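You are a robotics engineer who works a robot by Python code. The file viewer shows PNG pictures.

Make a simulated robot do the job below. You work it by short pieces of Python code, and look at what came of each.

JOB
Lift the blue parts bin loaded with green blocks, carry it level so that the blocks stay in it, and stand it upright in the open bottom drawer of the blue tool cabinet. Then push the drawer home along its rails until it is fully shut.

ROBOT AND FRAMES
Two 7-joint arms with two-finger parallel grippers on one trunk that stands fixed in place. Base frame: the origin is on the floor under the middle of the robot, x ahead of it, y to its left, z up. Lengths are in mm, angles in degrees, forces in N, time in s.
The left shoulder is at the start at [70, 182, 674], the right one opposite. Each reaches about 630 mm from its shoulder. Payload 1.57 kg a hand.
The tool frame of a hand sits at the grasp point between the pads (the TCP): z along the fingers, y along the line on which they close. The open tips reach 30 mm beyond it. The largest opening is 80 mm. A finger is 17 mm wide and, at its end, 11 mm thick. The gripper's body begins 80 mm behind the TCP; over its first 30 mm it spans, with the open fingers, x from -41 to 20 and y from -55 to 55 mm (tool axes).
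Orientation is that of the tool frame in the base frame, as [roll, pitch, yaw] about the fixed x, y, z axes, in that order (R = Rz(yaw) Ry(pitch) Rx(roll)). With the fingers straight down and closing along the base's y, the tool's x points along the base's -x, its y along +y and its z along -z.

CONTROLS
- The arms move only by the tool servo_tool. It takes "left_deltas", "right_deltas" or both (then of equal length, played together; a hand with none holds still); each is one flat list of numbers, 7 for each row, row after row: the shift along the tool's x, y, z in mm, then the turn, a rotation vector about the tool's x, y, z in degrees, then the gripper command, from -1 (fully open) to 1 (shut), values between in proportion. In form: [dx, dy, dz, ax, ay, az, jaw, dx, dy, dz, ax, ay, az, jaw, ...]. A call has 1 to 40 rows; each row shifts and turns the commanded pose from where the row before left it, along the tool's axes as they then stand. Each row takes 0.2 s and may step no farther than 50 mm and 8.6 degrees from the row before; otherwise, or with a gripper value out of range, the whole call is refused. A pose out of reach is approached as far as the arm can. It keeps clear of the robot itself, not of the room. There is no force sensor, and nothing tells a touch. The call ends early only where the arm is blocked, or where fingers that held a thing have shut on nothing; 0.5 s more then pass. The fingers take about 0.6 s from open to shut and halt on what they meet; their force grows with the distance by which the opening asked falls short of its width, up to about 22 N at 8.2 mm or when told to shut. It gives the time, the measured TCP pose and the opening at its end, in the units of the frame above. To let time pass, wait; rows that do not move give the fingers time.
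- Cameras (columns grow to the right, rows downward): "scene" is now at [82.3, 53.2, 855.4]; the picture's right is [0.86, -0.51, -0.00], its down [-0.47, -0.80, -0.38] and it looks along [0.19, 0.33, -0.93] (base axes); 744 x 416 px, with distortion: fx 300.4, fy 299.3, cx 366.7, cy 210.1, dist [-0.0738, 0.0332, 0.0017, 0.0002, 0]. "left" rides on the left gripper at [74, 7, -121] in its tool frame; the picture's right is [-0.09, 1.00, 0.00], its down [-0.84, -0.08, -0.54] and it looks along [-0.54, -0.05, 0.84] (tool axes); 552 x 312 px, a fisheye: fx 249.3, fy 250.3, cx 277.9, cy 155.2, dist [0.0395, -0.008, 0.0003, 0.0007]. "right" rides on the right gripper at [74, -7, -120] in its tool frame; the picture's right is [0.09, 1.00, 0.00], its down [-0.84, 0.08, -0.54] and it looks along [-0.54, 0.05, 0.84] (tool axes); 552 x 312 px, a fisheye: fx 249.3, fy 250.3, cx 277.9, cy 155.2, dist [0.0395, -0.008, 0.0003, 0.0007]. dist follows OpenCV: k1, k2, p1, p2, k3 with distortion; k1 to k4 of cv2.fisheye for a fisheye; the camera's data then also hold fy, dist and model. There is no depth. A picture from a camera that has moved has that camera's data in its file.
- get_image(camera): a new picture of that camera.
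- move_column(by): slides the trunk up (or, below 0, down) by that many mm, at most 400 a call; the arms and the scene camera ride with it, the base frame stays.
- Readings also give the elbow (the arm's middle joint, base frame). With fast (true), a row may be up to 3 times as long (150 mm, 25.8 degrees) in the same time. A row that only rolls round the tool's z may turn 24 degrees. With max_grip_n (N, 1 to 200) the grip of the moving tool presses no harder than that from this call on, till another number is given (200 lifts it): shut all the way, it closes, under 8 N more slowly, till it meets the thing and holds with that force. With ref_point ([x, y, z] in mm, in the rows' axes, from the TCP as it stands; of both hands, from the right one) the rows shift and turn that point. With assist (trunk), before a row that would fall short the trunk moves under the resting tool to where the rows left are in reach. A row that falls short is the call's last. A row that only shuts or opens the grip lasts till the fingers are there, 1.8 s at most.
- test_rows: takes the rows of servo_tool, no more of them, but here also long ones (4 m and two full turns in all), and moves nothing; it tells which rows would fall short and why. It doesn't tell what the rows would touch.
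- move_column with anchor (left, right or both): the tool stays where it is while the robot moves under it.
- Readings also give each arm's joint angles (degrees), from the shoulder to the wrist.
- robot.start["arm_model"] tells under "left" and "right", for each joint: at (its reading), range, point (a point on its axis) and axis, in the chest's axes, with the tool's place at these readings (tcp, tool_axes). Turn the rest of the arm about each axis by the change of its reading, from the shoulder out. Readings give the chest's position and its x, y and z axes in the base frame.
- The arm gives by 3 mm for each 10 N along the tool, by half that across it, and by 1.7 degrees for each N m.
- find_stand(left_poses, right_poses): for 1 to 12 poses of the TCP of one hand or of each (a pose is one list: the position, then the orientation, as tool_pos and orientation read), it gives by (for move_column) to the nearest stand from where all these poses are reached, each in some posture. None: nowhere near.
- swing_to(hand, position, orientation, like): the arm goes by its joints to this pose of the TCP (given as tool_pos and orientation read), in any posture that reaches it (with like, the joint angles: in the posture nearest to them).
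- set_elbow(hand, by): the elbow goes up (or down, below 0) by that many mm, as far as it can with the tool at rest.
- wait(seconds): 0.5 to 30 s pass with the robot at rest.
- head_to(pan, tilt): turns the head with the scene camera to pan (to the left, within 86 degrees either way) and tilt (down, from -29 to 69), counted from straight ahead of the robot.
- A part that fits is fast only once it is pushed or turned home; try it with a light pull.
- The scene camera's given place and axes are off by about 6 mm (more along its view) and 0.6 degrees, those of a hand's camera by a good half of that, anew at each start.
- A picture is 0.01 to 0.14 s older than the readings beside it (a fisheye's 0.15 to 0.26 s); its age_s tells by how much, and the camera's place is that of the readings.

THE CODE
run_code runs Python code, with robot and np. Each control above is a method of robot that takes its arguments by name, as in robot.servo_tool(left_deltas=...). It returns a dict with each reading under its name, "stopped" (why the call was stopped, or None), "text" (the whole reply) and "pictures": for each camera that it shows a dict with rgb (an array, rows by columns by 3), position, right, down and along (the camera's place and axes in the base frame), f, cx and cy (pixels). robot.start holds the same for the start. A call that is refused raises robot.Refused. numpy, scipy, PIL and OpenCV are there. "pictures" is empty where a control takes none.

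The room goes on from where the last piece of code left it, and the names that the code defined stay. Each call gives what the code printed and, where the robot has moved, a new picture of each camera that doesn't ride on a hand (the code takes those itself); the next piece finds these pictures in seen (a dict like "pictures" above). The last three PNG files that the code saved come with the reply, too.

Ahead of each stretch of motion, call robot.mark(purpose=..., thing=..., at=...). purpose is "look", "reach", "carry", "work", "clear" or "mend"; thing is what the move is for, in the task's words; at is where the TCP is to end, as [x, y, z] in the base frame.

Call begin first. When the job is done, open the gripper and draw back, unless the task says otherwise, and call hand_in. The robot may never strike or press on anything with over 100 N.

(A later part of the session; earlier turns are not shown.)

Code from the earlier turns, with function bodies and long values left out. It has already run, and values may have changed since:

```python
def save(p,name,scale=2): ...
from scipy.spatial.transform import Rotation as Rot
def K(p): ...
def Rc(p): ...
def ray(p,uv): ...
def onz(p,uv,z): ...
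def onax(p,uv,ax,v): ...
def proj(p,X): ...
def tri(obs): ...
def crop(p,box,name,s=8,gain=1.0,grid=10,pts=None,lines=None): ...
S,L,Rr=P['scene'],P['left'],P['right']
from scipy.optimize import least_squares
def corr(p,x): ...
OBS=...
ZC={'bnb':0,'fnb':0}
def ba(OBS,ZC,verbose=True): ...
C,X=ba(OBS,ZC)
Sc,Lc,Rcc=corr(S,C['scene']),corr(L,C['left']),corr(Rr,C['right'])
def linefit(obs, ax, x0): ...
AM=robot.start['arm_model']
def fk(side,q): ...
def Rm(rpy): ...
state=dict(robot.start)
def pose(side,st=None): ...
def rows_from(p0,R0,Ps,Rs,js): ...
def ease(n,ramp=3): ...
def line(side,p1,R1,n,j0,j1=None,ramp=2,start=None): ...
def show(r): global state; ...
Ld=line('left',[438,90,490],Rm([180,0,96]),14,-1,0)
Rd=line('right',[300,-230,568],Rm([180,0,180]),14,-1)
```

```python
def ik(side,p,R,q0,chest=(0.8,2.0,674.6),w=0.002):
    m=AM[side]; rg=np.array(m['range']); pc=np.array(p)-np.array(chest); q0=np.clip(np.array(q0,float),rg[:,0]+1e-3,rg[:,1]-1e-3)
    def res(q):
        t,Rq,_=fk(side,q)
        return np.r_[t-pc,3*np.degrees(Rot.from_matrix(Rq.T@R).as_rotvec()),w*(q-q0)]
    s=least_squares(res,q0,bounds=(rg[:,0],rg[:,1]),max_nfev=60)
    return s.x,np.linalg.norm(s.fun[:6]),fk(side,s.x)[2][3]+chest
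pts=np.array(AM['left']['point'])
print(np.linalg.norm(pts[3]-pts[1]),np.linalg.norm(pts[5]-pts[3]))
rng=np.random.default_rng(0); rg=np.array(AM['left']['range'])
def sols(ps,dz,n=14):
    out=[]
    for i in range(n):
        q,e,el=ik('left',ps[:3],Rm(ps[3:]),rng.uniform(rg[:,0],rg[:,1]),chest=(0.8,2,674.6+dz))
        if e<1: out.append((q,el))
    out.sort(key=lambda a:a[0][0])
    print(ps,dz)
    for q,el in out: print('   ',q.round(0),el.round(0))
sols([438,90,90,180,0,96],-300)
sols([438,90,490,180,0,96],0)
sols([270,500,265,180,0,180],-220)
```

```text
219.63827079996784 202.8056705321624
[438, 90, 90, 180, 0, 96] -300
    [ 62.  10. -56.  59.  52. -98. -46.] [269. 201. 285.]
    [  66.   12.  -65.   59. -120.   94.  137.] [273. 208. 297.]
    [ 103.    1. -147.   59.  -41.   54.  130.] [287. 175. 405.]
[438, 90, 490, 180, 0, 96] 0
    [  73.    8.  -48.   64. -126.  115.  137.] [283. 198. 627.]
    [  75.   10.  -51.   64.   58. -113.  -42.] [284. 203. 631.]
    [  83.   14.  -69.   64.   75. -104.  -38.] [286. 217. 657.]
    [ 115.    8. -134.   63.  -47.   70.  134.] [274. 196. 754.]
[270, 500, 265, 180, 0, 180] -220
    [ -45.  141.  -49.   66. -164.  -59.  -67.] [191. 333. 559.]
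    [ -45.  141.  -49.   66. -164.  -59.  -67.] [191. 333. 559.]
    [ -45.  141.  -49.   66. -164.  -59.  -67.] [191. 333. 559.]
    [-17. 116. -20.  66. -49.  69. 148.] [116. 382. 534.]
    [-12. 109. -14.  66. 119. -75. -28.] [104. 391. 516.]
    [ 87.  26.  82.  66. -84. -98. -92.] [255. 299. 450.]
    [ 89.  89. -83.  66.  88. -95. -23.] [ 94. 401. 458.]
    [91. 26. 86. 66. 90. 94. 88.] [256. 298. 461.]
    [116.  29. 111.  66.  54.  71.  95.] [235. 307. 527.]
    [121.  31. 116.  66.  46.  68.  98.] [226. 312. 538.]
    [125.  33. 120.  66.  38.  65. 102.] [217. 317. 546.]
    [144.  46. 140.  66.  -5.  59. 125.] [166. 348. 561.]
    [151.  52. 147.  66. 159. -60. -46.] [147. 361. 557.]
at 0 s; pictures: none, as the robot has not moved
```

```python
q0=np.array(AM['left']['at']); ch=np.array([0.8,2,674.6])
for tgt in ([438,90,490],[438,90,510]):
    q1,e,el=ik('left',tgt,Rm([180,0,96]),[90,14,-80,64,85,-98,-36])
    print(q1.round(1),e,el.round())
    for s in np.linspace(0,1,9):
        t,R,pp=fk('left',q0+(q1-q0)*s); print(round(s,2),(t+ch).round(),R[:,2].round(2),'elbow',(pp[3]+ch).round(),'wrist',(pp[5]+ch).round())
Rd=line('right',[310,-200,568],Rm([180,0,180]),9,-1)
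print(robot.test_rows(right_deltas=Rd)['text'])
# ribs and rim of the near wall
for uv in [(249.5,89),(273,89),(296.5,89),(320.5,89)]: print('rib top',onz(Rcc,uv,122).round(1))
for uv in [(252,78.5),(273,78),(294.8,78),(315.3,78.5)]: print('rib bot',onz(Rcc,uv,0).round(1))
for uv in [(250,91),(290,91),(330,91.3)]: print('rim',onz(Rcc,uv,130).round(1))
for uv in [(460,219),(490,253),(510,276)]: print('rim S',onz(Sc,uv,130).round(1))
```

```text
[ 88.8  16.  -80.4  63.5  85.  -97.8 -36.9] 3.0905385123034833e-06 [286. 221. 675.]
0.0 [267. 359. 608.] [ 0.  0. -1.] elbow [ 88. 395. 729.] wrist [266. 358. 818.]
0.12 [277. 359. 569.] [ 0.02 -0.18 -0.98] elbow [ 89. 401. 688.] wrist [272. 398. 775.]
0.25 [296. 340. 530.] [ 0.02 -0.34 -0.94] elbow [105. 398. 650.] wrist [292. 412. 727.]
0.38 [323. 302. 497.] [-0.01 -0.45 -0.89] elbow [134. 385. 620.] wrist [326. 398. 685.]
0.5 [350. 253. 476.] [-0.08 -0.5  -0.86] elbow [170. 364. 604.] wrist [366. 358. 657.]
0.62 [375. 199. 467.] [-0.14 -0.48 -0.87] elbow [209. 335. 602.] wrist [404. 300. 649.]
0.75 [395. 150. 466.] [-0.17 -0.38 -0.91] elbow [245. 301. 616.] wrist [430. 230. 657.]
0.88 [414. 113. 473.] [-0.13 -0.21 -0.97] elbow [271. 262. 641.] wrist [441. 157. 676.]
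1.0 [438.  90. 490.] [ 0.  0. -1.] elbow [286. 221. 675.] wrist [438.  90. 700.]
[  91.5   15.4  -79.4   62.3   86.3 -100.4  -37.2] 9.715959038709588e-06 [286. 219. 685.]
0.0 [267. 359. 608.] [ 0.  0. -1.] elbow [ 88. 395. 729.] wrist [266. 358. 818.]
0.12 [276. 359. 571.] [ 0.03 -0.19 -0.98] elbow [ 89. 401. 688.] wrist [271. 398. 777.]
0.25 [296. 339. 533.] [ 0.02 -0.35 -0.94] elbow [106. 398. 650.] wrist [291. 413. 730.]
0.38 [323. 302. 503.] [-0.01 -0.46 -0.89] elbow [135. 385. 621.] wrist [326. 399. 689.]
0.5 [351. 252. 485.] [-0.07 -0.51 -0.85] elbow [173. 364. 606.] wrist [367. 360. 664.]
0.62 [376. 199. 478.] [-0.14 -0.49 -0.86] elbow [212. 335. 606.] wrist [405. 301. 659.]
0.75 [397. 150. 480.] [-0.17 -0.39 -0.91] elbow [248. 300. 622.] wrist [432. 231. 671.]
0.88 [416. 113. 490.] [-0.13 -0.22 -0.97] elbow [273. 261. 650.] wrist [443. 158. 693.]
1.0 [438.  90. 510.] [ 0.  0. -1.] elbow [286. 219. 685.] wrist [438.  90. 720.]
every row is in reach
rib top [440.7 -18.9 122. ]
rib top [435.9  36.4 122. ]
rib top [430.3  91.5 122. ]
rib top [423.7 148.2 122. ]
rib bot [449. -24.   0.]
rib bot [442.5  34.8   0. ]
rib bot [436.3  95.8   0. ]
rib bot [431.  153.7   0. ]
rim [442.9 -16.7 130. ]
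rim [434.3  76.1 130. ]
rim [424.  170.1 130. ]
rim S [427.1 161.1 130. ]
rim S [437.   48.6 130. ]
rim S [442.9 -22.6 130. ]
at 0 s; pictures: scene
```

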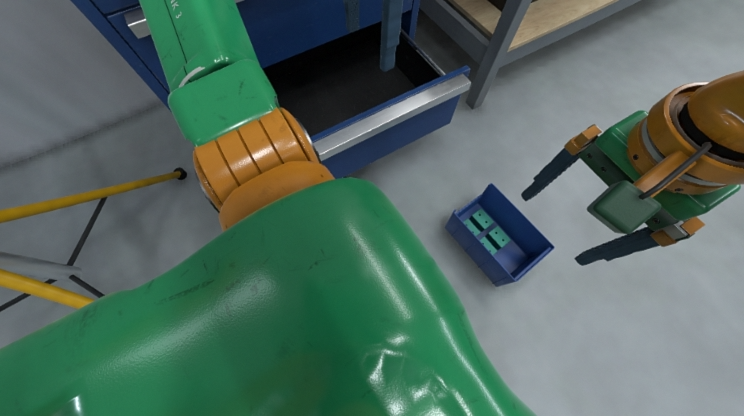

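```python
robot.mark(purpose='clear',thing='right hand, out of the way of the blue parts bin',at=[315,-170,568])
show(robot.servo_tool(right_deltas=line('right',[315,-170,568],Rm([180,0,180]),7,-1)))
robot.mark(purpose='reach',thing='blue parts bin',at=[433,80,90])
show(robot.swing_to(hand='left',position=[433,80,495],orientation=[180,0,96],like=[89,15,-80,64,85,-98,-37]))
```

```text
t: 1.8
left_tool_pos: [269.1, 359.2, 605.6]
left_orientation: [-180.0, -0.2, -180.0]
left_gripper_width: 80.0
left_joint angles: [1.6, 101.3, 26.1, 101.5, 108.2, -114.1, 18.0]
left_elbow: [89.0, 393.5, 725.6]
right_tool_pos: [313.8, -166.5, 566.9]
right_orientation: [179.8, 0.0, -179.8]
right_gripper_width: 80.2
right_joint angles: [105.0, 50.9, -79.9, 114.6, -71.8, 105.1, -113.0]
right_elbow: [219.4, -338.5, 720.2]
right joints allow a turn about the tool's z of: [290.0, -60.0]
trunk travel left (down, up): [-312.0, 628.0]
chest position: [0.8, 0.3, 674.1]
chest axes: [[1.0, 0.0, -0.0017], [0.0, 1.0, -0.0006], [0.0017, 0.0006, 1.0]]
head pan, tilt: [59.3, 67.5]
t: 5.5
left_tool_pos: [432.8, 80.1, 495.2]
left_orientation: [179.9, 0.1, 96.0]
left_gripper_width: 80.0
left_joint angles: [90.5, 16.0, -81.8, 66.5, 87.0, -97.6, -33.6]
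left_elbow: [284.5, 220.0, 678.4]
right_tool_pos: [314.4, -169.0, 568.1]
right_orientation: [-179.9, -0.1, -180.0]
right_gripper_width: 80.2
right_joint angles: [105.1, 50.7, -80.0, 114.7, -71.7, 105.4, -112.8]
right_elbow: [220.6, -338.4, 719.0]
trunk travel left (down, up): [-312.0, 628.0]
chest position: [2.9, 0.8, 674.5]
chest axes: [[1.0, 0.0, -0.0029], [0.0, 1.0, 0.0005], [0.0029, -0.0005, 1.0]]
head pan, tilt: [59.3, 67.5]
at 6 s; pictures: scene
```

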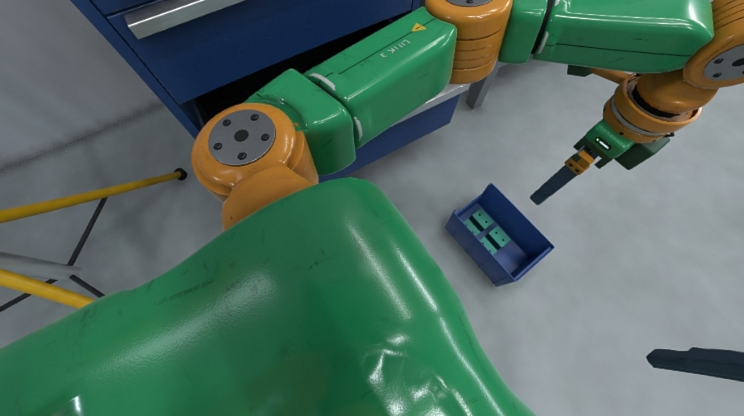

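```python
def snap(c):
    p=robot.get_image(camera=c)['pictures'][c]; p['cam']=c; return p
L1=snap('left'); R1=snap('right'); S1=snap('scene')
save(L1,'a.png'); save(R1,'b.png')
q=proj(corr(L1,C['left']),[X[n] for n in ['bnt','bft','fft','bnb','fnb']]); print(q)
```

```text
[[286.68228284 106.45105031]
 [354.45541326 102.31474722]
 [354.5058385  -10.8186903 ]
 [287.06522009  86.38545159]
 [279.41693712  -2.76603568]]
at 6 s; pictures: a.png, b.png
```

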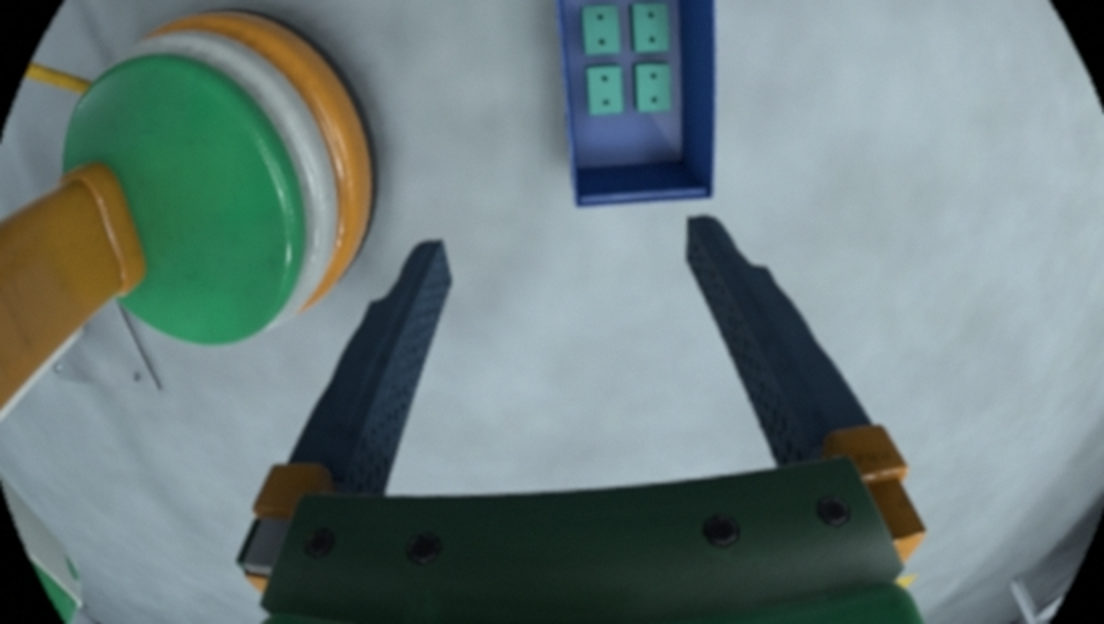

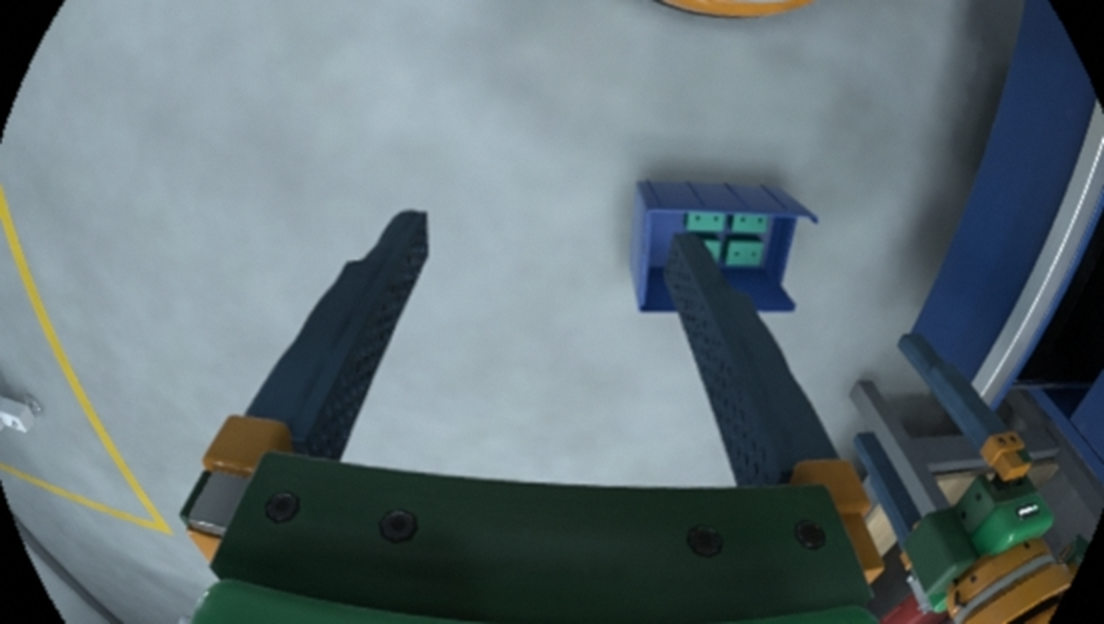

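```python
show(robot.move_column(by=-305))
L2=snap('left'); R2=snap('right'); S2=snap('scene')
save(L2,'a.png'); save(R2,'b.png')
print(proj(corr(L2,C['left']),[X[n] for n in ['bnt','bft','fft','bnb','fnb']]))
```

```text
t: 9.4
left_tool_pos: [432.4, 80.3, 190.7]
left_orientation: [179.9, 0.1, 96.0]
left_gripper_width: 80.0
left_joint angles: [91.0, 15.9, -82.7, 66.3, 87.7, -97.1, -33.6]
left_elbow: [287.6, 217.9, 378.4]
right_tool_pos: [315.3, -168.6, 264.2]
right_orientation: [-179.9, -0.1, -179.9]
right_gripper_width: 80.2
right_joint angles: [105.5, 50.8, -80.4, 114.5, -71.7, 105.2, -113.1]
right_elbow: [219.7, -339.2, 414.9]
trunk travel left (down, up): [-7.0, 933.0]
chest position: [2.5, -0.3, 369.8]
chest axes: [[1.0, 0.0, -0.0029], [0.0, 1.0, 0.0005], [0.0029, -0.0005, 1.0]]
head pan, tilt: [59.3, 67.5]
[[294.39284964 214.97465752]
 [421.85777612 203.3179472 ]
 [462.87636741 -27.81503292]
 [293.43607115 148.04724958]
 [280.19347075 -16.42178687]]
at 9 s; pictures: scene, a.png, b.png
```

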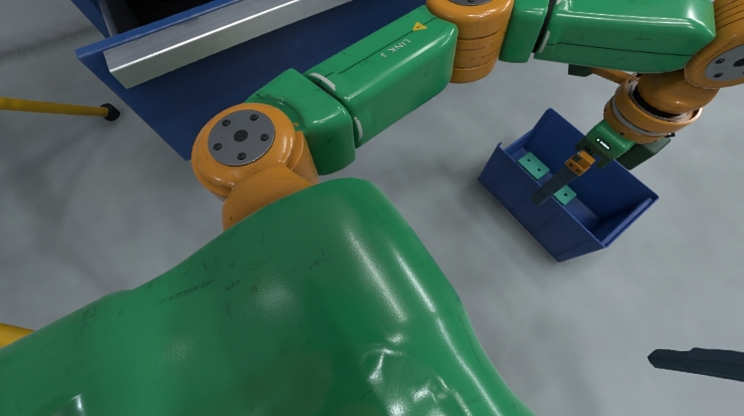

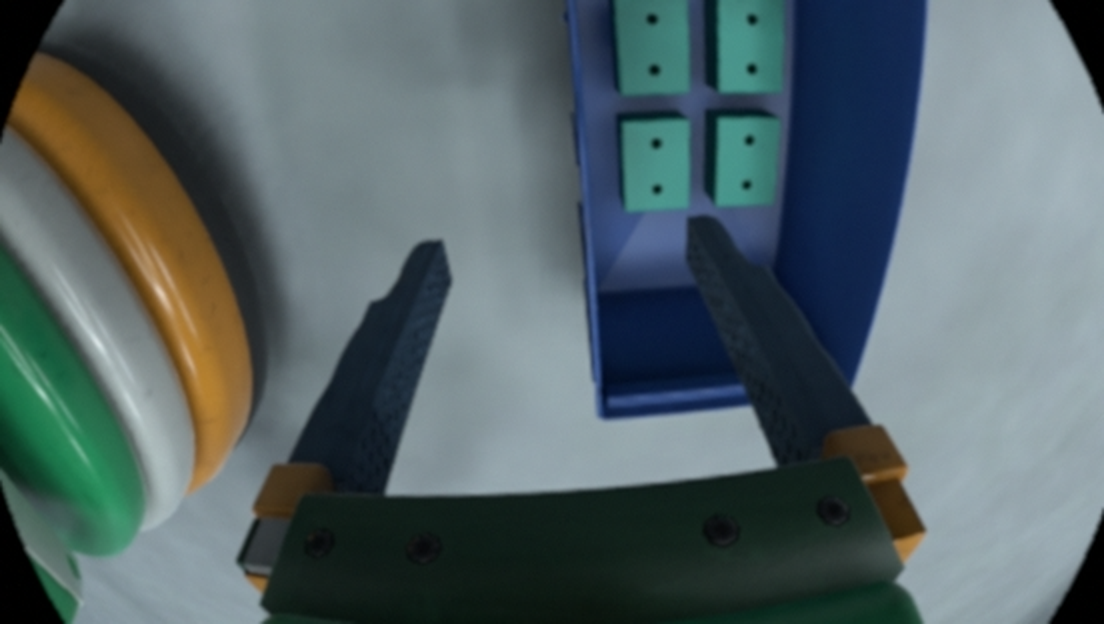

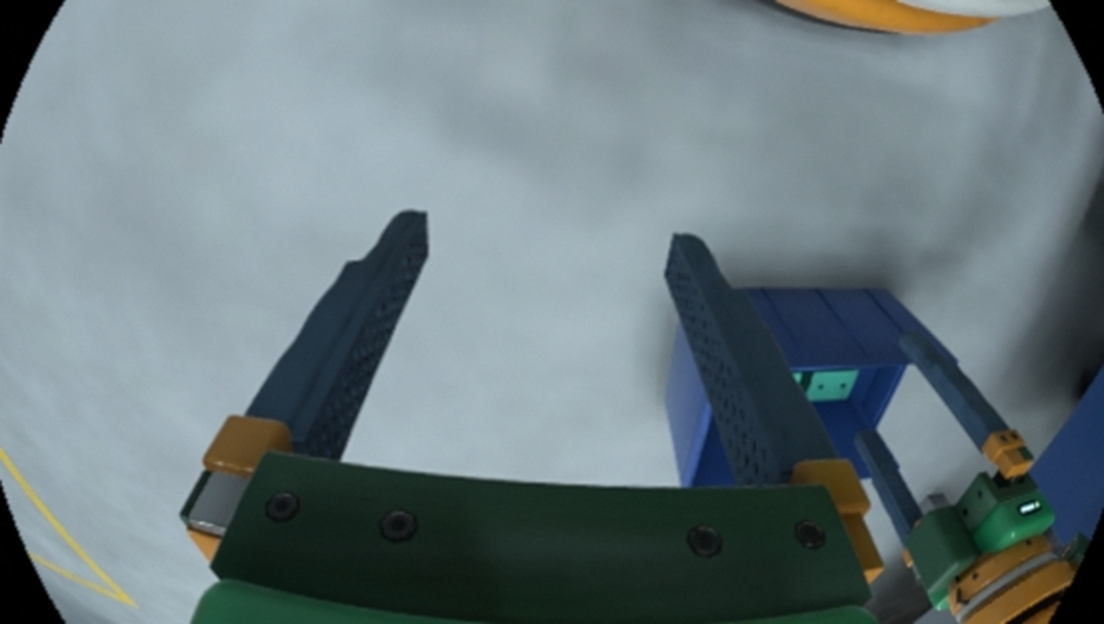

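```python
crop(L2,(200,0,420,220),'a.png',5,1.5)
crop(S2,(465,95,675,275),'b.png',5,1.6)
crop(L1,(265,0,375,115),'c.png',8,1.5)
```

```text
at 9 s; pictures: a.png, b.png, c.png
```

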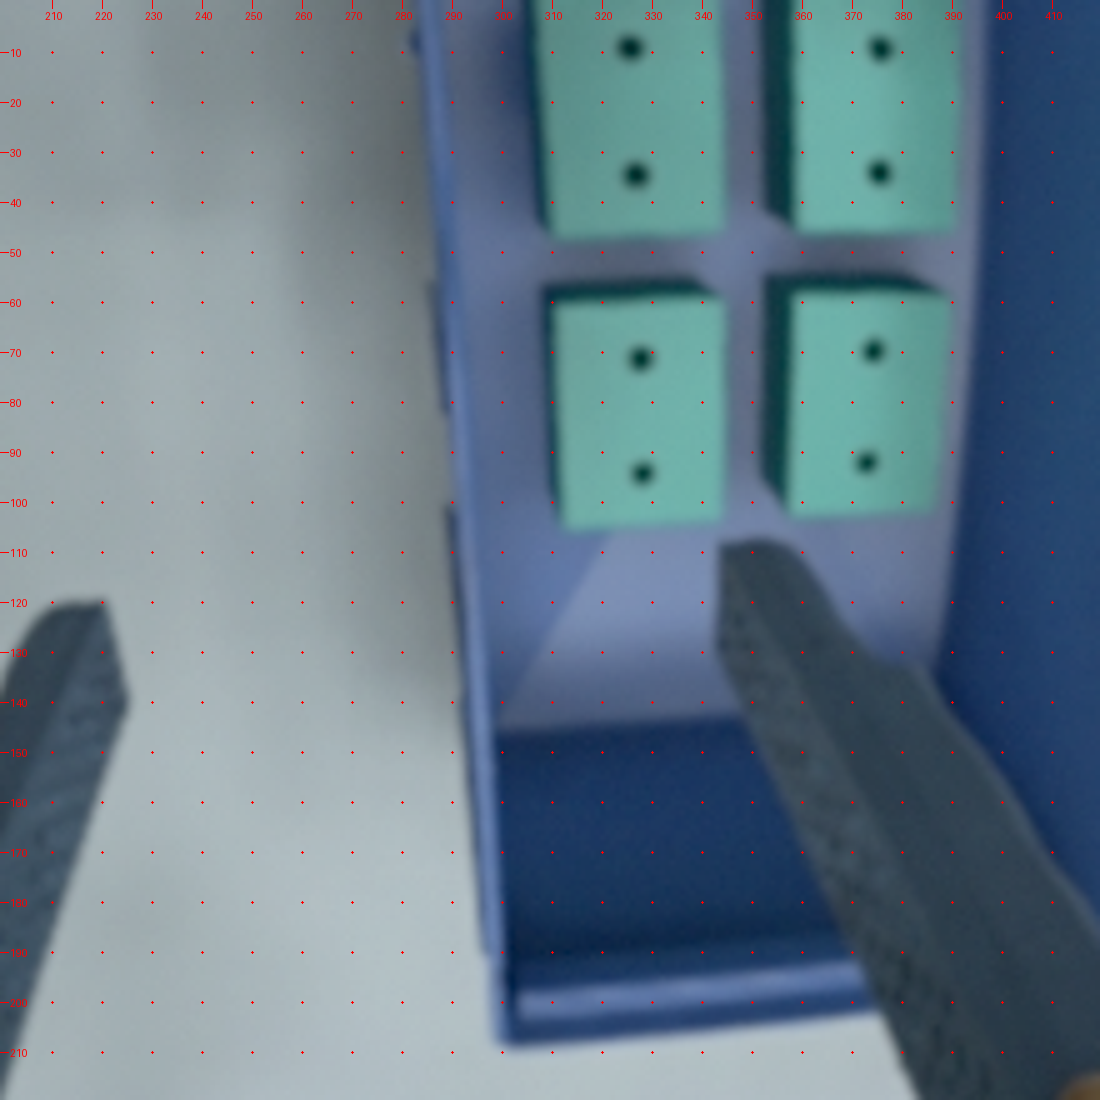

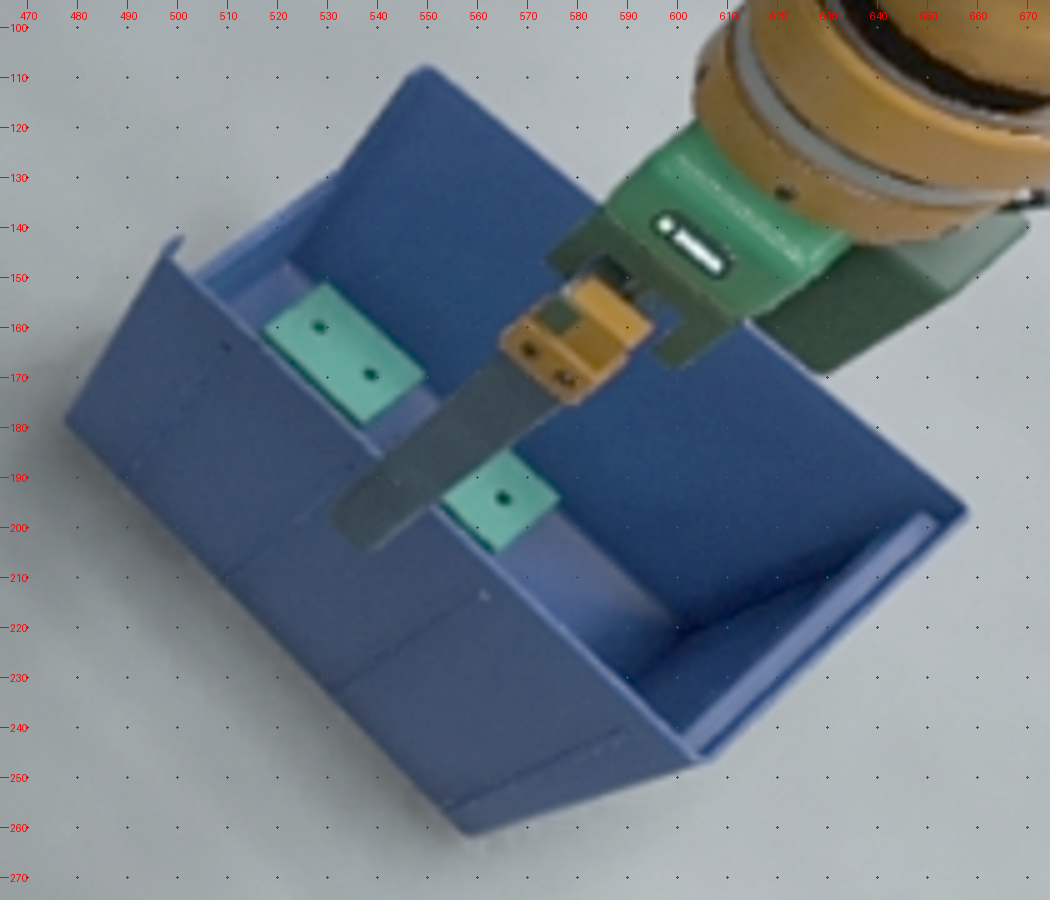

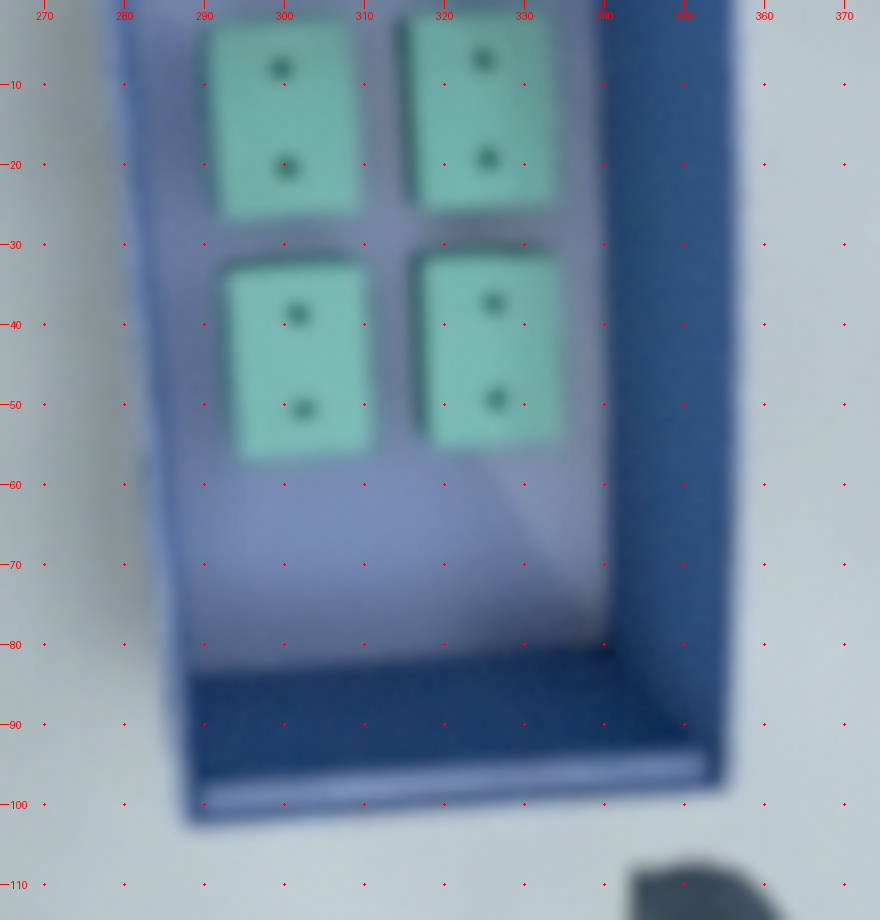

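```python
add={
'bnt':[(L2,(298.3,209.3)),(L1,(287.5,103.2)),(S2,(606.5,247))],
'bft':[(L1,(356,98.5)),(S2,(658.5,196.5))],
'bnb':[(S2,(558,262))],'fnb':[(S2,(477.3,178.5))],
'h1':[(L2,(375.6,9.2)),(L1,(325,6.9)),(S2,(528.4,159.9))],
'h2':[(L2,(375.5,34)),(L1,(325.4,19.3)),(S2,(538.7,169.4))],
'h3':[(L2,(374.3,69.7)),(L1,(326.2,37.4))],
'h4':[(L2,(372.8,92)),(L1,(326.5,49.4)),(S2,(565.2,194.1))],
'h5':[(L2,(325.5,9.2)),(L1,(299.5,8))],
'h6':[(L2,(326.8,34.5)),(L1,(300.4,20.4))],
'h7':[(L2,(327.7,71.3)),(L1,(301.8,38.7))],
'h8':[(L2,(328.1,94.2)),(L1,(302.5,50.7))],
}
for k in add: OBS[k]=OBS[k]+add[k]
C,X=ba(OBS,ZC)
L2c=corr(L2,C['left']);S2c=corr(S2,C['scene'])
zr=(X['bnt'][2]+X['bft'][2])/2
pl,Rl=pose('left')
for uv in [(285.3,2),(288.3,50),(292.3,100),(295.8,150),(298.3,185)]:
    w=onz(L2c,uv,zr); print(w.round(1),(Rl.T@(w-pl)).round(1))
print('tips',proj(L2c,[pl+Rl@np.array(v) for v in ([8.5,-40,30],[-8.5,-40,30],[8.5,40,30],[-8.5,40,30])]))
for uv in [(509.5,163.5),(535,188),(561.5,213.5),(588.5,241)]:
    o,d=ray(S2c,uv); n=Rl[:,1]; t=((X['bnt']-o)@n)/(d@n); print('rib',(o+t*d).round(1))
for uv in [(497,145),(501,142),(549.5,107.5)]: print(onz(S2c,uv,zr).round(1))
```

```text
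scene [-0.33  2.02 -8.59  0.27 -0.06  0.01]
left [-1.3  -1.14 -1.66 -0.51 -0.15  0.27]
right [ 3.82  2.1   2.22 -0.39  0.31  0.03]
bnt [453.8 -36.7 125. ] [0.9, 0.2, 0.5, 0.2, 0.1, 0.7]
bft [601.  -22.4 122.9] [0.2, 0.4, 0.6, 0.3, 0.1]
fft [574.  206.7 130.5] [0.2, 0.2, 0.4]
bnb [ 4.568e+02 -3.200e+01 -1.000e-01] [0.5, 0.2, 2.1, 0.2]
fnb [435.7 190.2   0. ] [0.1, 0.5, 0.1, 0.4]
h1 [535.8 161.6  34.7] [0.4, 0.2, 0.3, 0.3, 0.3]
h2 [538.5 133.8  34.8] [0.2, 0.3, 0.2, 0.3, 0.2]
h3 [542.4  92.4  35.9] [0.1, 0.2, 0.1, 0.3]
h4 [545.3  64.5  35. ] [0.2, 0.2, 0.5, 0.0, 0.2, 0.3]
h8 [489.6  59.5  36.9] [0.1, 0.1, 0.3, 0.2, 0.1]
h7 [486.7  87.1  37.2] [0.0, 0.2, 0.2, 0.1, 0.2]
h6 [482.5 128.5  38. ] [0.1, 0.2, 0.1, 0.2, 0.3]
h5 [479.8 156.   36.9] [0.4, 0.1, 0.3, 0.5, 0.4]
d_out [586.7 423.6 347.9] [0.4, 0.3, 0.7]
d_in [585.5 436.6 349.8] [0.1, 0.2, 0.3]
hd_out [562.9 390.1 346.7] [0.5, 0.2, 0.3]
hd_in [564.5 422.8 344.7] [0.6, 0.4, 0.3]
d_bot [580.2 418.7 156.1] [0.2, 0.2]
d2_bot [584.5 673.5 354.6] [1.1, 0.4, 0.5]
[435.7 159.5 123.9] [78.5 11.4 66.7]
[438.4 124.2 123.9] [43.2 10.4 66.7]
[442.5  84.3 123.9] [ 3.1 10.4 66.8]
[447.3  37.3 123.9] [-44.2  10.2  66.9]
[451.8  -3.3 123.9] [-85.   10.4  66.9]
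tips [[219.89191401 119.4625138 ]
 [224.88750959 141.10322101]
 [338.84921481 108.99970876]
 [338.34643301 131.58555427]]
rib [433.5 156.7 111.5]
rib [439.7  97.5 110.8]
rib [445.8  39.6 110.4]
rib [451.9 -18.1 107.6]
[430.  193.8 123.9]
[440.6 195.1 123.9]
[575.4 208.7 123.9]
at 9 s; pictures: none, as the robot has not moved
```

```python
pl,Rl=pose('left')
g=pl+Rl@np.array([5,9,0]); g[2]=85
Rg=Rm([180,0,96])
rows=line('left',g,Rg,7,-1,0.3)+[0,0,0,0,0,0,1]*2
t=robot.test_rows(left_deltas=rows)['text']; print(g,t)
if t.startswith('every'):
    robot.mark(purpose='reach',thing='blue parts bin',at=[float(v) for v in g.round()])
    show(robot.servo_tool(left_deltas=rows))
    L3=snap('left'); R3=snap('right'); S3=snap('scene'); save(L3,'a.png'); save(R3,'b.png')
```

```text
[440.82803904  86.21338391  85.        ] every row is in reach
t: 11.9
left_tool_pos: [442.2, 85.3, 87.8]
left_orientation: [179.2, -0.2, 95.7]
left_gripper_width: 2.8
left_joint angles: [77.6, 13.5, -86.9, 58.1, 78.8, -83.3, -39.2]
left_elbow: [283.9, 210.0, 325.1]
right_tool_pos: [315.2, -168.5, 263.7]
right_orientation: [-179.9, -0.1, -179.9]
right_gripper_width: 80.2
right_joint angles: [105.4, 50.8, -80.5, 114.5, -71.8, 105.1, -113.1]
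right_elbow: [219.7, -339.2, 414.9]
left joints allow a turn about the tool's z of: [130.0, -210.0]
trunk travel left (down, up): [-7.0, 933.0]
chest position: [2.2, -0.3, 369.9]
chest axes: [[1.0, 0.0002, -0.002], [-0.0002, 1.0, 0.0007], [0.002, -0.0007, 1.0]]
head pan, tilt: [59.3, 67.5]
at 12 s; pictures: scene, a.png, b.png
```

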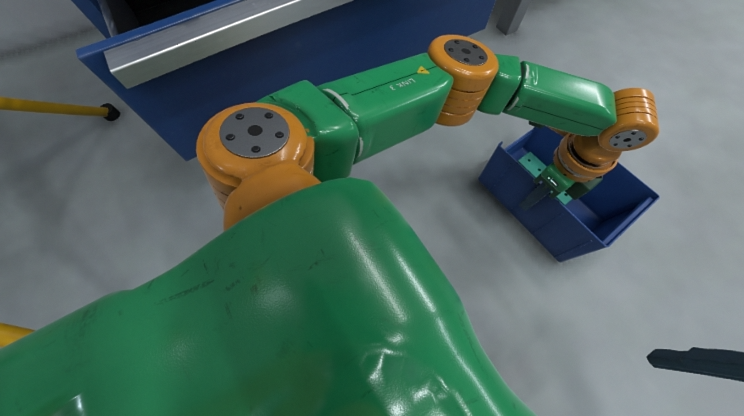

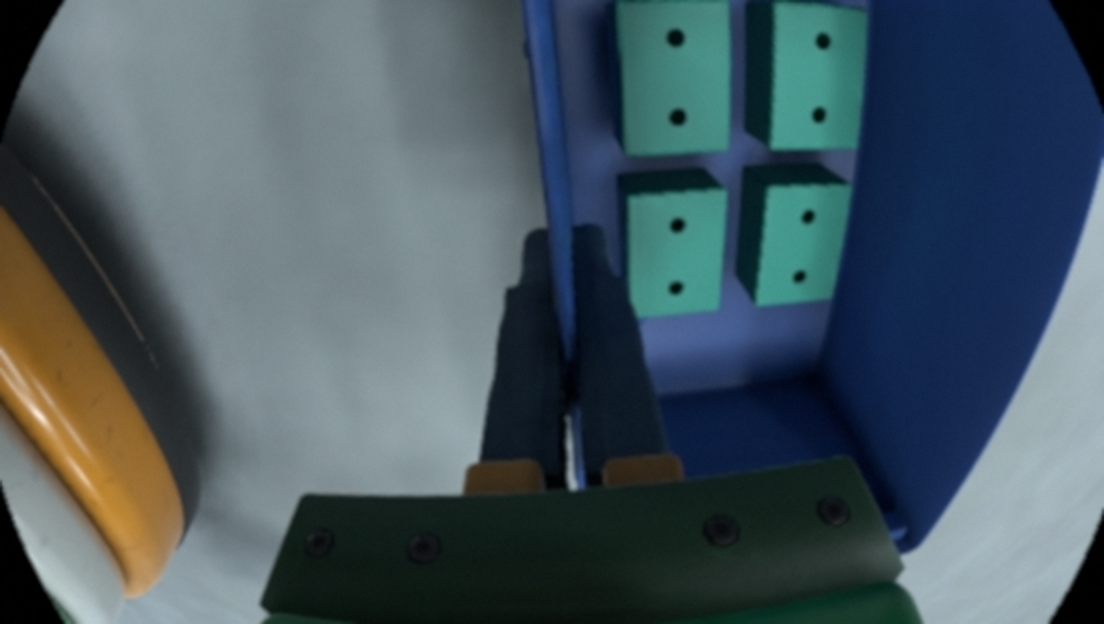

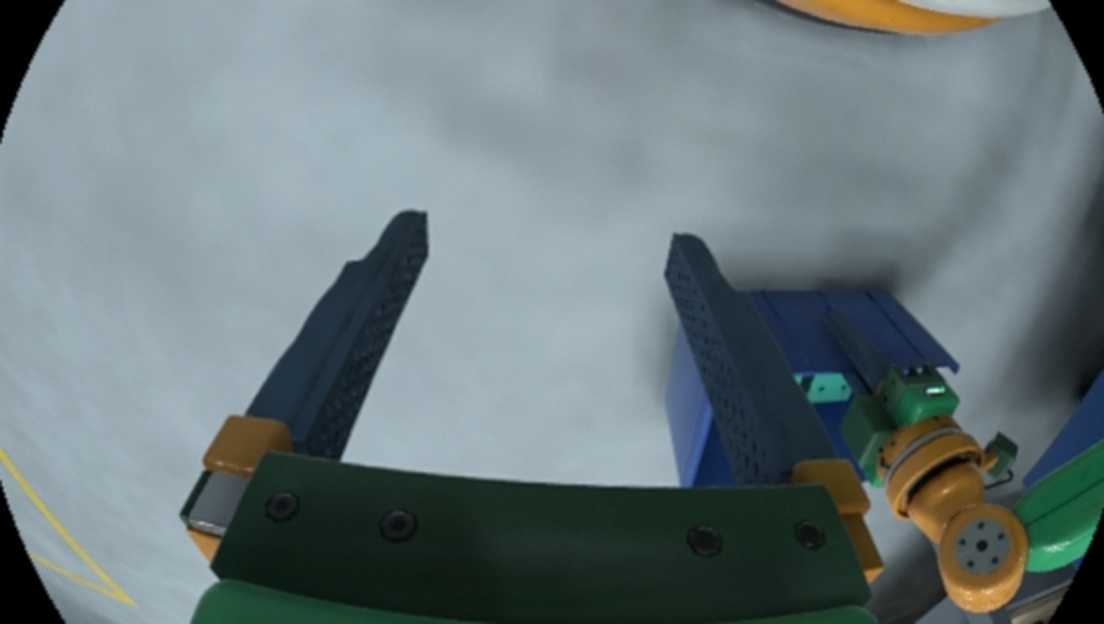

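```python
pg,Rg_=pose('left')
robot.mark(purpose='carry',thing='blue parts bin',at=[265,510,260])
show(robot.servo_tool(left_deltas=line('left',[436,88,200],Rg_,8,1,ramp=3)))
L4=snap('left'); R4=snap('right'); S4=snap('scene'); save(L4,'a.png'); save(R4,'b.png')
```

```text
t: 14.0
left_tool_pos: [434.7, 91.3, 196.1]
left_orientation: [-179.1, -0.1, 96.1]
left_gripper_width: 2.8
left_joint angles: [91.8, 16.6, -82.2, 64.3, 88.5, -98.7, -36.2]
left_elbow: [283.9, 220.7, 378.2]
right_tool_pos: [315.3, -168.7, 263.1]
right_orientation: [-179.9, -0.2, -179.9]
right_gripper_width: 80.2
right_joint angles: [105.5, 50.8, -80.4, 114.5, -71.6, 105.2, -113.0]
right_elbow: [217.8, -338.4, 412.5]
left joints allow a turn about the tool's z of: [130.0, -210.0]
trunk travel left (down, up): [-7.0, 933.0]
chest position: [1.2, 1.3, 370.1]
chest axes: [[1.0, 0.0, -0.0043], [0.0, 1.0, 0.0002], [0.0043, -0.0002, 1.0]]
head pan, tilt: [59.3, 67.5]
at 14 s; pictures: scene, a.png, b.png
```

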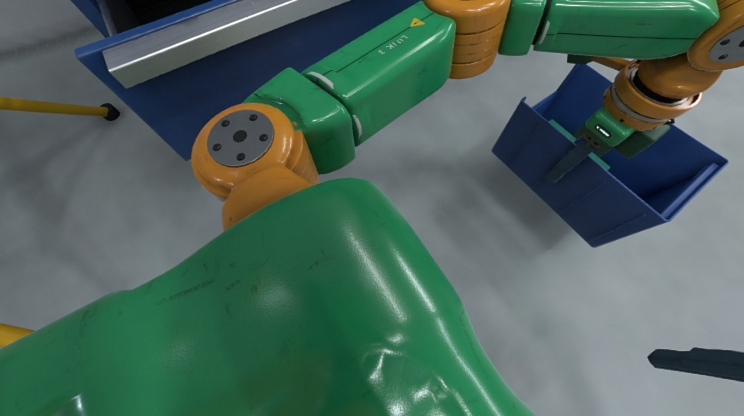

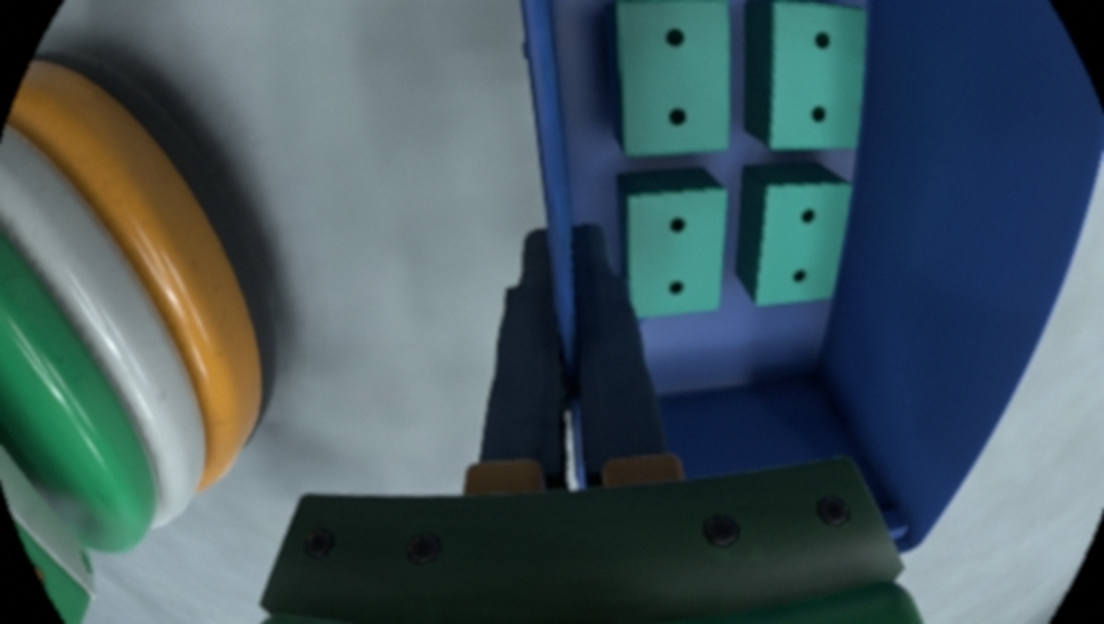

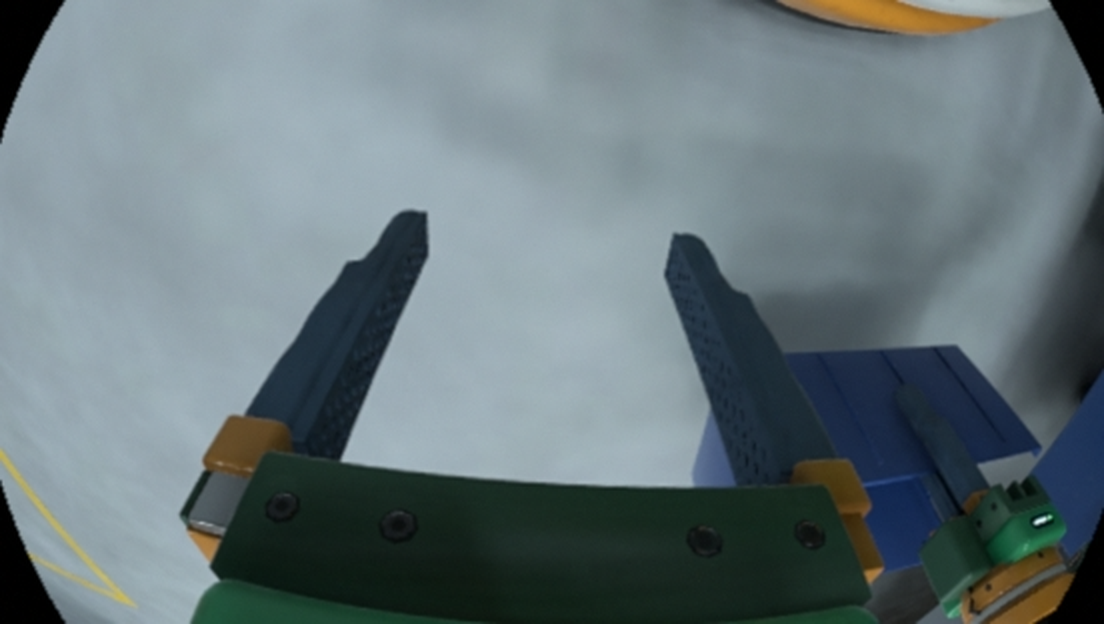

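```python
from scipy.interpolate import PchipInterpolator
def path(W,n,ramp=3,wrot=4.0):
    # W rows: x,y,z,roll,pitch,yaw,jaw ; smooth path at an eased, even pace
    W=np.array(W,float); d=np.diff(W[:,:6],axis=0)*[1,1,1,wrot,wrot,wrot]
    u=np.r_[0,np.cumsum(np.linalg.norm(d,axis=1))]; f=PchipInterpolator(u/u[-1],W)
    return f(ease(n,ramp))
def rows_of(W0,Q): return rows_from(np.array(W0[:3],float),Rm(W0[3:6]),Q[:,:3],[Rm(q[3:6]) for q in Q],Q[:,6])
BIN=np.array([[a,b,c] for a in (-125,110) for b in (-3,148) for c in (-38,88)])
def carryW(z0): return [[434.7,91.3,z0,180.9,-0.1,96.1,1],[428,150,465,180.3,0,109,1],[385,285,482,180,0,142,1],[305,400,482,180,0,170,1],[240,465,480,180,0,180,1]]
for dz in (190,210,230):
    W=carryW(196.1+dz); Q=path(W,20,4)
    Q2=path([W[-1],[240,472,400,180,0,180,1],[240,502,300,180,0,180,1],[240,508,256,180,0,180,1]],12)
    print(dz,robot.test_rows(left_deltas=rows_of(W[0],np.r_[Q,Q2]))['text'])
W=carryW(196.1+210); Q=path(W,20,4)
for q in np.r_[Q,Q2]:
    B=q[:3]+BIN@Rm(q[3:6]).T; print(q[[0,1,2,5]].round(),'y',B[:,1].min().round(),B[:,1].max().round(),'z',B[:,2].min().round(),B[:,2].max().round())
```

```text
190 left hand would fall short: row 17, 18, 19 (row 17: joint 1, 3, 6 at its end (1 is at the shoulder); short by 11.0 mm and 1.0 degrees; another posture of the arm reaches the last pose; with assist the robot looks for a place from which the rows are in reach)
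210 left hand would fall short: row 17, 18, 19, 20 (row 17: the arm would meet the robot's body; short by 19.0 mm and 2.0 degrees; another posture of the arm reaches the last pose; with assist the robot looks for a place from which the rows are in reach)
230 every row is in reach
[435.  95. 412.  97.] y -29.0 222.0 z 321.0 450.0
[434. 104. 423.  99.] y -21.0 235.0 z 333.0 461.0
[433. 116. 439. 101.] y -7.0 253.0 z 349.0 477.0
[431. 133. 456. 105.] y 12.0 278.0 z 367.0 494.0
[427. 156. 466. 110.] y 38.0 311.0 z 378.0 505.0
[422. 180. 472. 116.] y 66.0 344.0 z 383.0 510.0
[415. 205. 476. 122.] y 98.0 377.0 z 388.0 514.0
[407. 231. 479. 129.] y 131.0 409.0 z 391.0 517.0
[397. 256. 481. 135.] y 165.0 438.0 z 393.0 519.0
[387. 281. 482. 141.] y 200.0 465.0 z 394.0 520.0
[375. 304. 482. 147.] y 233.0 488.0 z 394.0 520.0
[361. 327. 482. 153.] y 268.0 509.0 z 394.0 520.0
[345. 350. 482. 159.] y 302.0 528.0 z 394.0 520.0
[328. 373. 482. 164.] y 336.0 545.0 z 394.0 520.0
[309. 395. 482. 169.] y 369.0 562.0 z 394.0 520.0
[288. 419. 482. 173.] y 401.0 578.0 z 394.0 520.0
[270. 437. 481. 176.] y 426.0 592.0 z 393.0 519.0
[255. 451. 481. 178.] y 444.0 602.0 z 393.0 519.0
[245. 460. 480. 179.] y 456.0 609.0 z 392.0 518.0
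[240. 465. 480. 180.] y 462.0 613.0 z 392.0 518.0
[240. 465. 474. 180.] y 462.0 613.0 z 386.0 512.0
[240. 466. 461. 180.] y 463.0 614.0 z 373.0 499.0
[240. 467. 442. 180.] y 464.0 615.0 z 354.0 480.0
[240. 470. 416. 180.] y 467.0 618.0 z 328.0 454.0
[240. 473. 391. 180.] y 470.0 621.0 z 303.0 429.0
[240. 480. 367. 180.] y 477.0 628.0 z 279.0 405.0
[240. 489. 343. 180.] y 486.0 637.0 z 255.0 381.0
[240. 497. 319. 180.] y 494.0 645.0 z 231.0 357.0
[240. 503. 294. 180.] y 500.0 651.0 z 206.0 332.0
[240. 506. 275. 180.] y 503.0 654.0 z 187.0 313.0
[240. 507. 262. 180.] y 504.0 655.0 z 174.0 300.0
[240. 508. 256. 180.] y 505.0 656.0 z 168.0 294.0
at 14 s; pictures: scene
```

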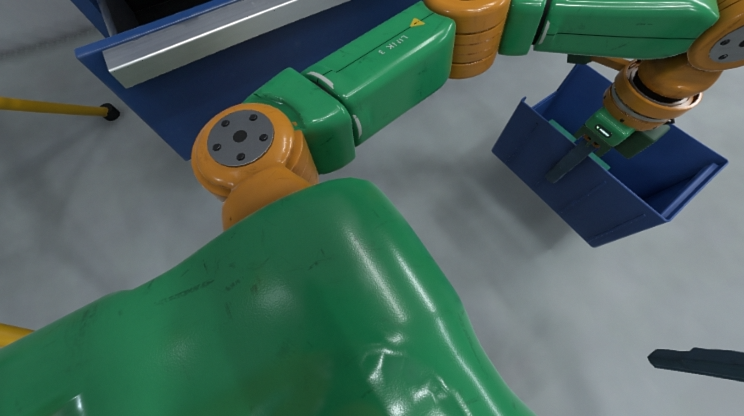

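```python
def carryW(z0): return [[434.7,91.3,z0,180.9,-0.1,96.1,1],[436,190,481,180.3,0,118,1],[412,300,482,180,0,146,1],[360,400,482,180,0,170,1],[295,468,480,180,0,180,1]]
for dz,dn in ((270,110),(285,110),(285,130)):
    W=carryW(196.1+dz); Q=path(W,18,4)
    Q2=path([W[-1],[290,500,300+dn,180,0,180,1],[288,508,254+dn,180,0,180,1]],8)
    print(dz,dn,robot.test_rows(left_deltas=rows_of(W[0],np.r_[Q,Q2]))['text'])
for q in Q:
    B=q[:3]+BIN@Rm(q[3:6]).T; print(q[[0,1,2,5]].round(),'x',B[:,0].min().round(),B[:,0].max().round(),'y',B[:,1].min().round(),B[:,1].max().round(),'z',B[:,2].min().round(),B[:,2].max().round())
print('bench leg',onz(corr(S,C['scene']),(472.5,108.5),0))
```

```text
270 110 every row is in reach
285 110 every row is in reach
285 130 every row is in reach
[435.  97. 481.  97.] x 417.0 598.0 y -27.0 225.0 z 391.0 519.0
[435. 109. 481. 100.] x 412.0 603.0 y -15.0 243.0 z 391.0 519.0
[436. 127. 481. 104.] x 406.0 609.0 y 4.0 269.0 z 391.0 519.0
[436. 150. 481. 109.] x 397.0 617.0 y 30.0 302.0 z 392.0 519.0
[436. 178. 481. 115.] x 386.0 623.0 y 64.0 341.0 z 392.0 519.0
[435. 206. 481. 122.] x 374.0 627.0 y 98.0 378.0 z 392.0 519.0
[431. 233. 481. 129.] x 360.0 625.0 y 134.0 412.0 z 393.0 519.0
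[424. 260. 482. 136.] x 344.0 617.0 y 170.0 443.0 z 394.0 520.0
[416. 286. 482. 143.] x 327.0 606.0 y 208.0 471.0 z 394.0 520.0
[408. 313. 482. 149.] x 312.0 591.0 y 246.0 496.0 z 394.0 520.0
[396. 339. 482. 156.] x 295.0 571.0 y 285.0 519.0 z 394.0 520.0
[382. 365. 482. 163.] x 277.0 546.0 y 324.0 539.0 z 394.0 520.0
[366. 391. 482. 168.] x 258.0 519.0 y 362.0 558.0 z 394.0 520.0
[347. 417. 482. 173.] x 238.0 490.0 y 398.0 577.0 z 394.0 520.0
[328. 437. 481. 176.] x 218.0 463.0 y 426.0 592.0 z 393.0 519.0
[312. 453. 481. 178.] x 202.0 442.0 y 446.0 604.0 z 393.0 519.0
[301. 463. 480. 179.] x 191.0 427.0 y 459.0 612.0 z 392.0 518.0
[295. 468. 480. 180.] x 185.0 420.0 y 465.0 616.0 z 392.0 518.0
bench leg [805.75064245 510.01940694   0.        ]
at 14 s; pictures: scene
```

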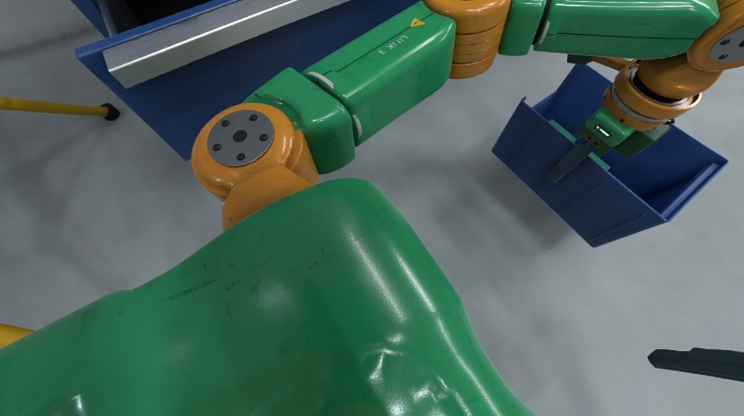

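```python
def W_now(j):
    o=np.array(state['left_orientation'],float); o[0]%=360; o[2]%=360
    return list(state['left_tool_pos'])+list(o)+[j]
robot.mark(purpose='carry',thing='blue parts bin',at=[288,508,259])
show(robot.move_column(by=285))
L5=snap('left')
dif=np.abs(L5['rgb'][:160,305:435].astype(float)-L4['rgb'][:160,305:435]).mean(); print('change in grip',dif)
W=carryW(0); W[0]=W_now(1); Q=path(W,18,4); rows=rows_of(W[0],Q)
t=robot.test_rows(left_deltas=rows)['text']; print(t)
if t.startswith('every') and dif<14 and state['left_tool_pos'][2]>470:
    show(robot.servo_tool(left_deltas=rows))
L6=snap('left'); R6=snap('right'); S6=snap('scene'); save(L6,'a.png'); save(S6,'b.png')
```

```text
t: 18.5
left_tool_pos: [435.9, 90.0, 478.9]
left_orientation: [-179.5, -0.2, 96.1]
left_gripper_width: 2.8
left_joint angles: [91.4, 17.0, -81.3, 65.8, 87.5, -99.1, -35.2]
left_elbow: [284.7, 226.7, 661.5]
right_tool_pos: [313.2, -167.0, 547.9]
right_orientation: [-179.8, -0.2, -179.9]
right_gripper_width: 80.2
right_joint angles: [105.8, 50.9, -80.6, 114.9, -71.4, 105.1, -112.7]
right_elbow: [219.1, -336.9, 701.6]
trunk travel left (down, up): [-292.0, 648.0]
chest position: [2.8, -0.8, 654.2]
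chest axes: [[1.0, 0.0, -0.0043], [0.0, 1.0, 0.0002], [0.0043, -0.0002, 1.0]]
head pan, tilt: [59.3, 67.5]
change in grip 3.109823717948718
every row is in reach
t: 22.8
left_tool_pos: [294.6, 470.8, 480.4]
left_orientation: [-179.5, 0.7, -180.0]
left_gripper_width: 2.8
left_joint angles: [88.4, 86.9, -77.7, 72.9, 87.3, -99.5, -14.2]
left_elbow: [103.0, 399.1, 657.3]
right_tool_pos: [313.8, -168.8, 547.5]
right_orientation: [-179.8, -0.1, -180.0]
right_gripper_width: 80.2
right_joint angles: [106.4, 51.0, -81.4, 114.5, -71.3, 104.7, -113.3]
right_elbow: [217.5, -337.6, 700.5]
left joints allow a turn about the tool's z of: [150.0, -180.0]
trunk travel left (down, up): [-292.0, 648.0]
chest position: [2.7, 1.4, 653.3]
chest axes: [[1.0, 0.0, -0.0028], [0.0, 1.0, -0.0027], [0.0028, 0.0027, 1.0]]
head pan, tilt: [59.3, 67.5]
at 23 s; pictures: scene, a.png, b.png
```

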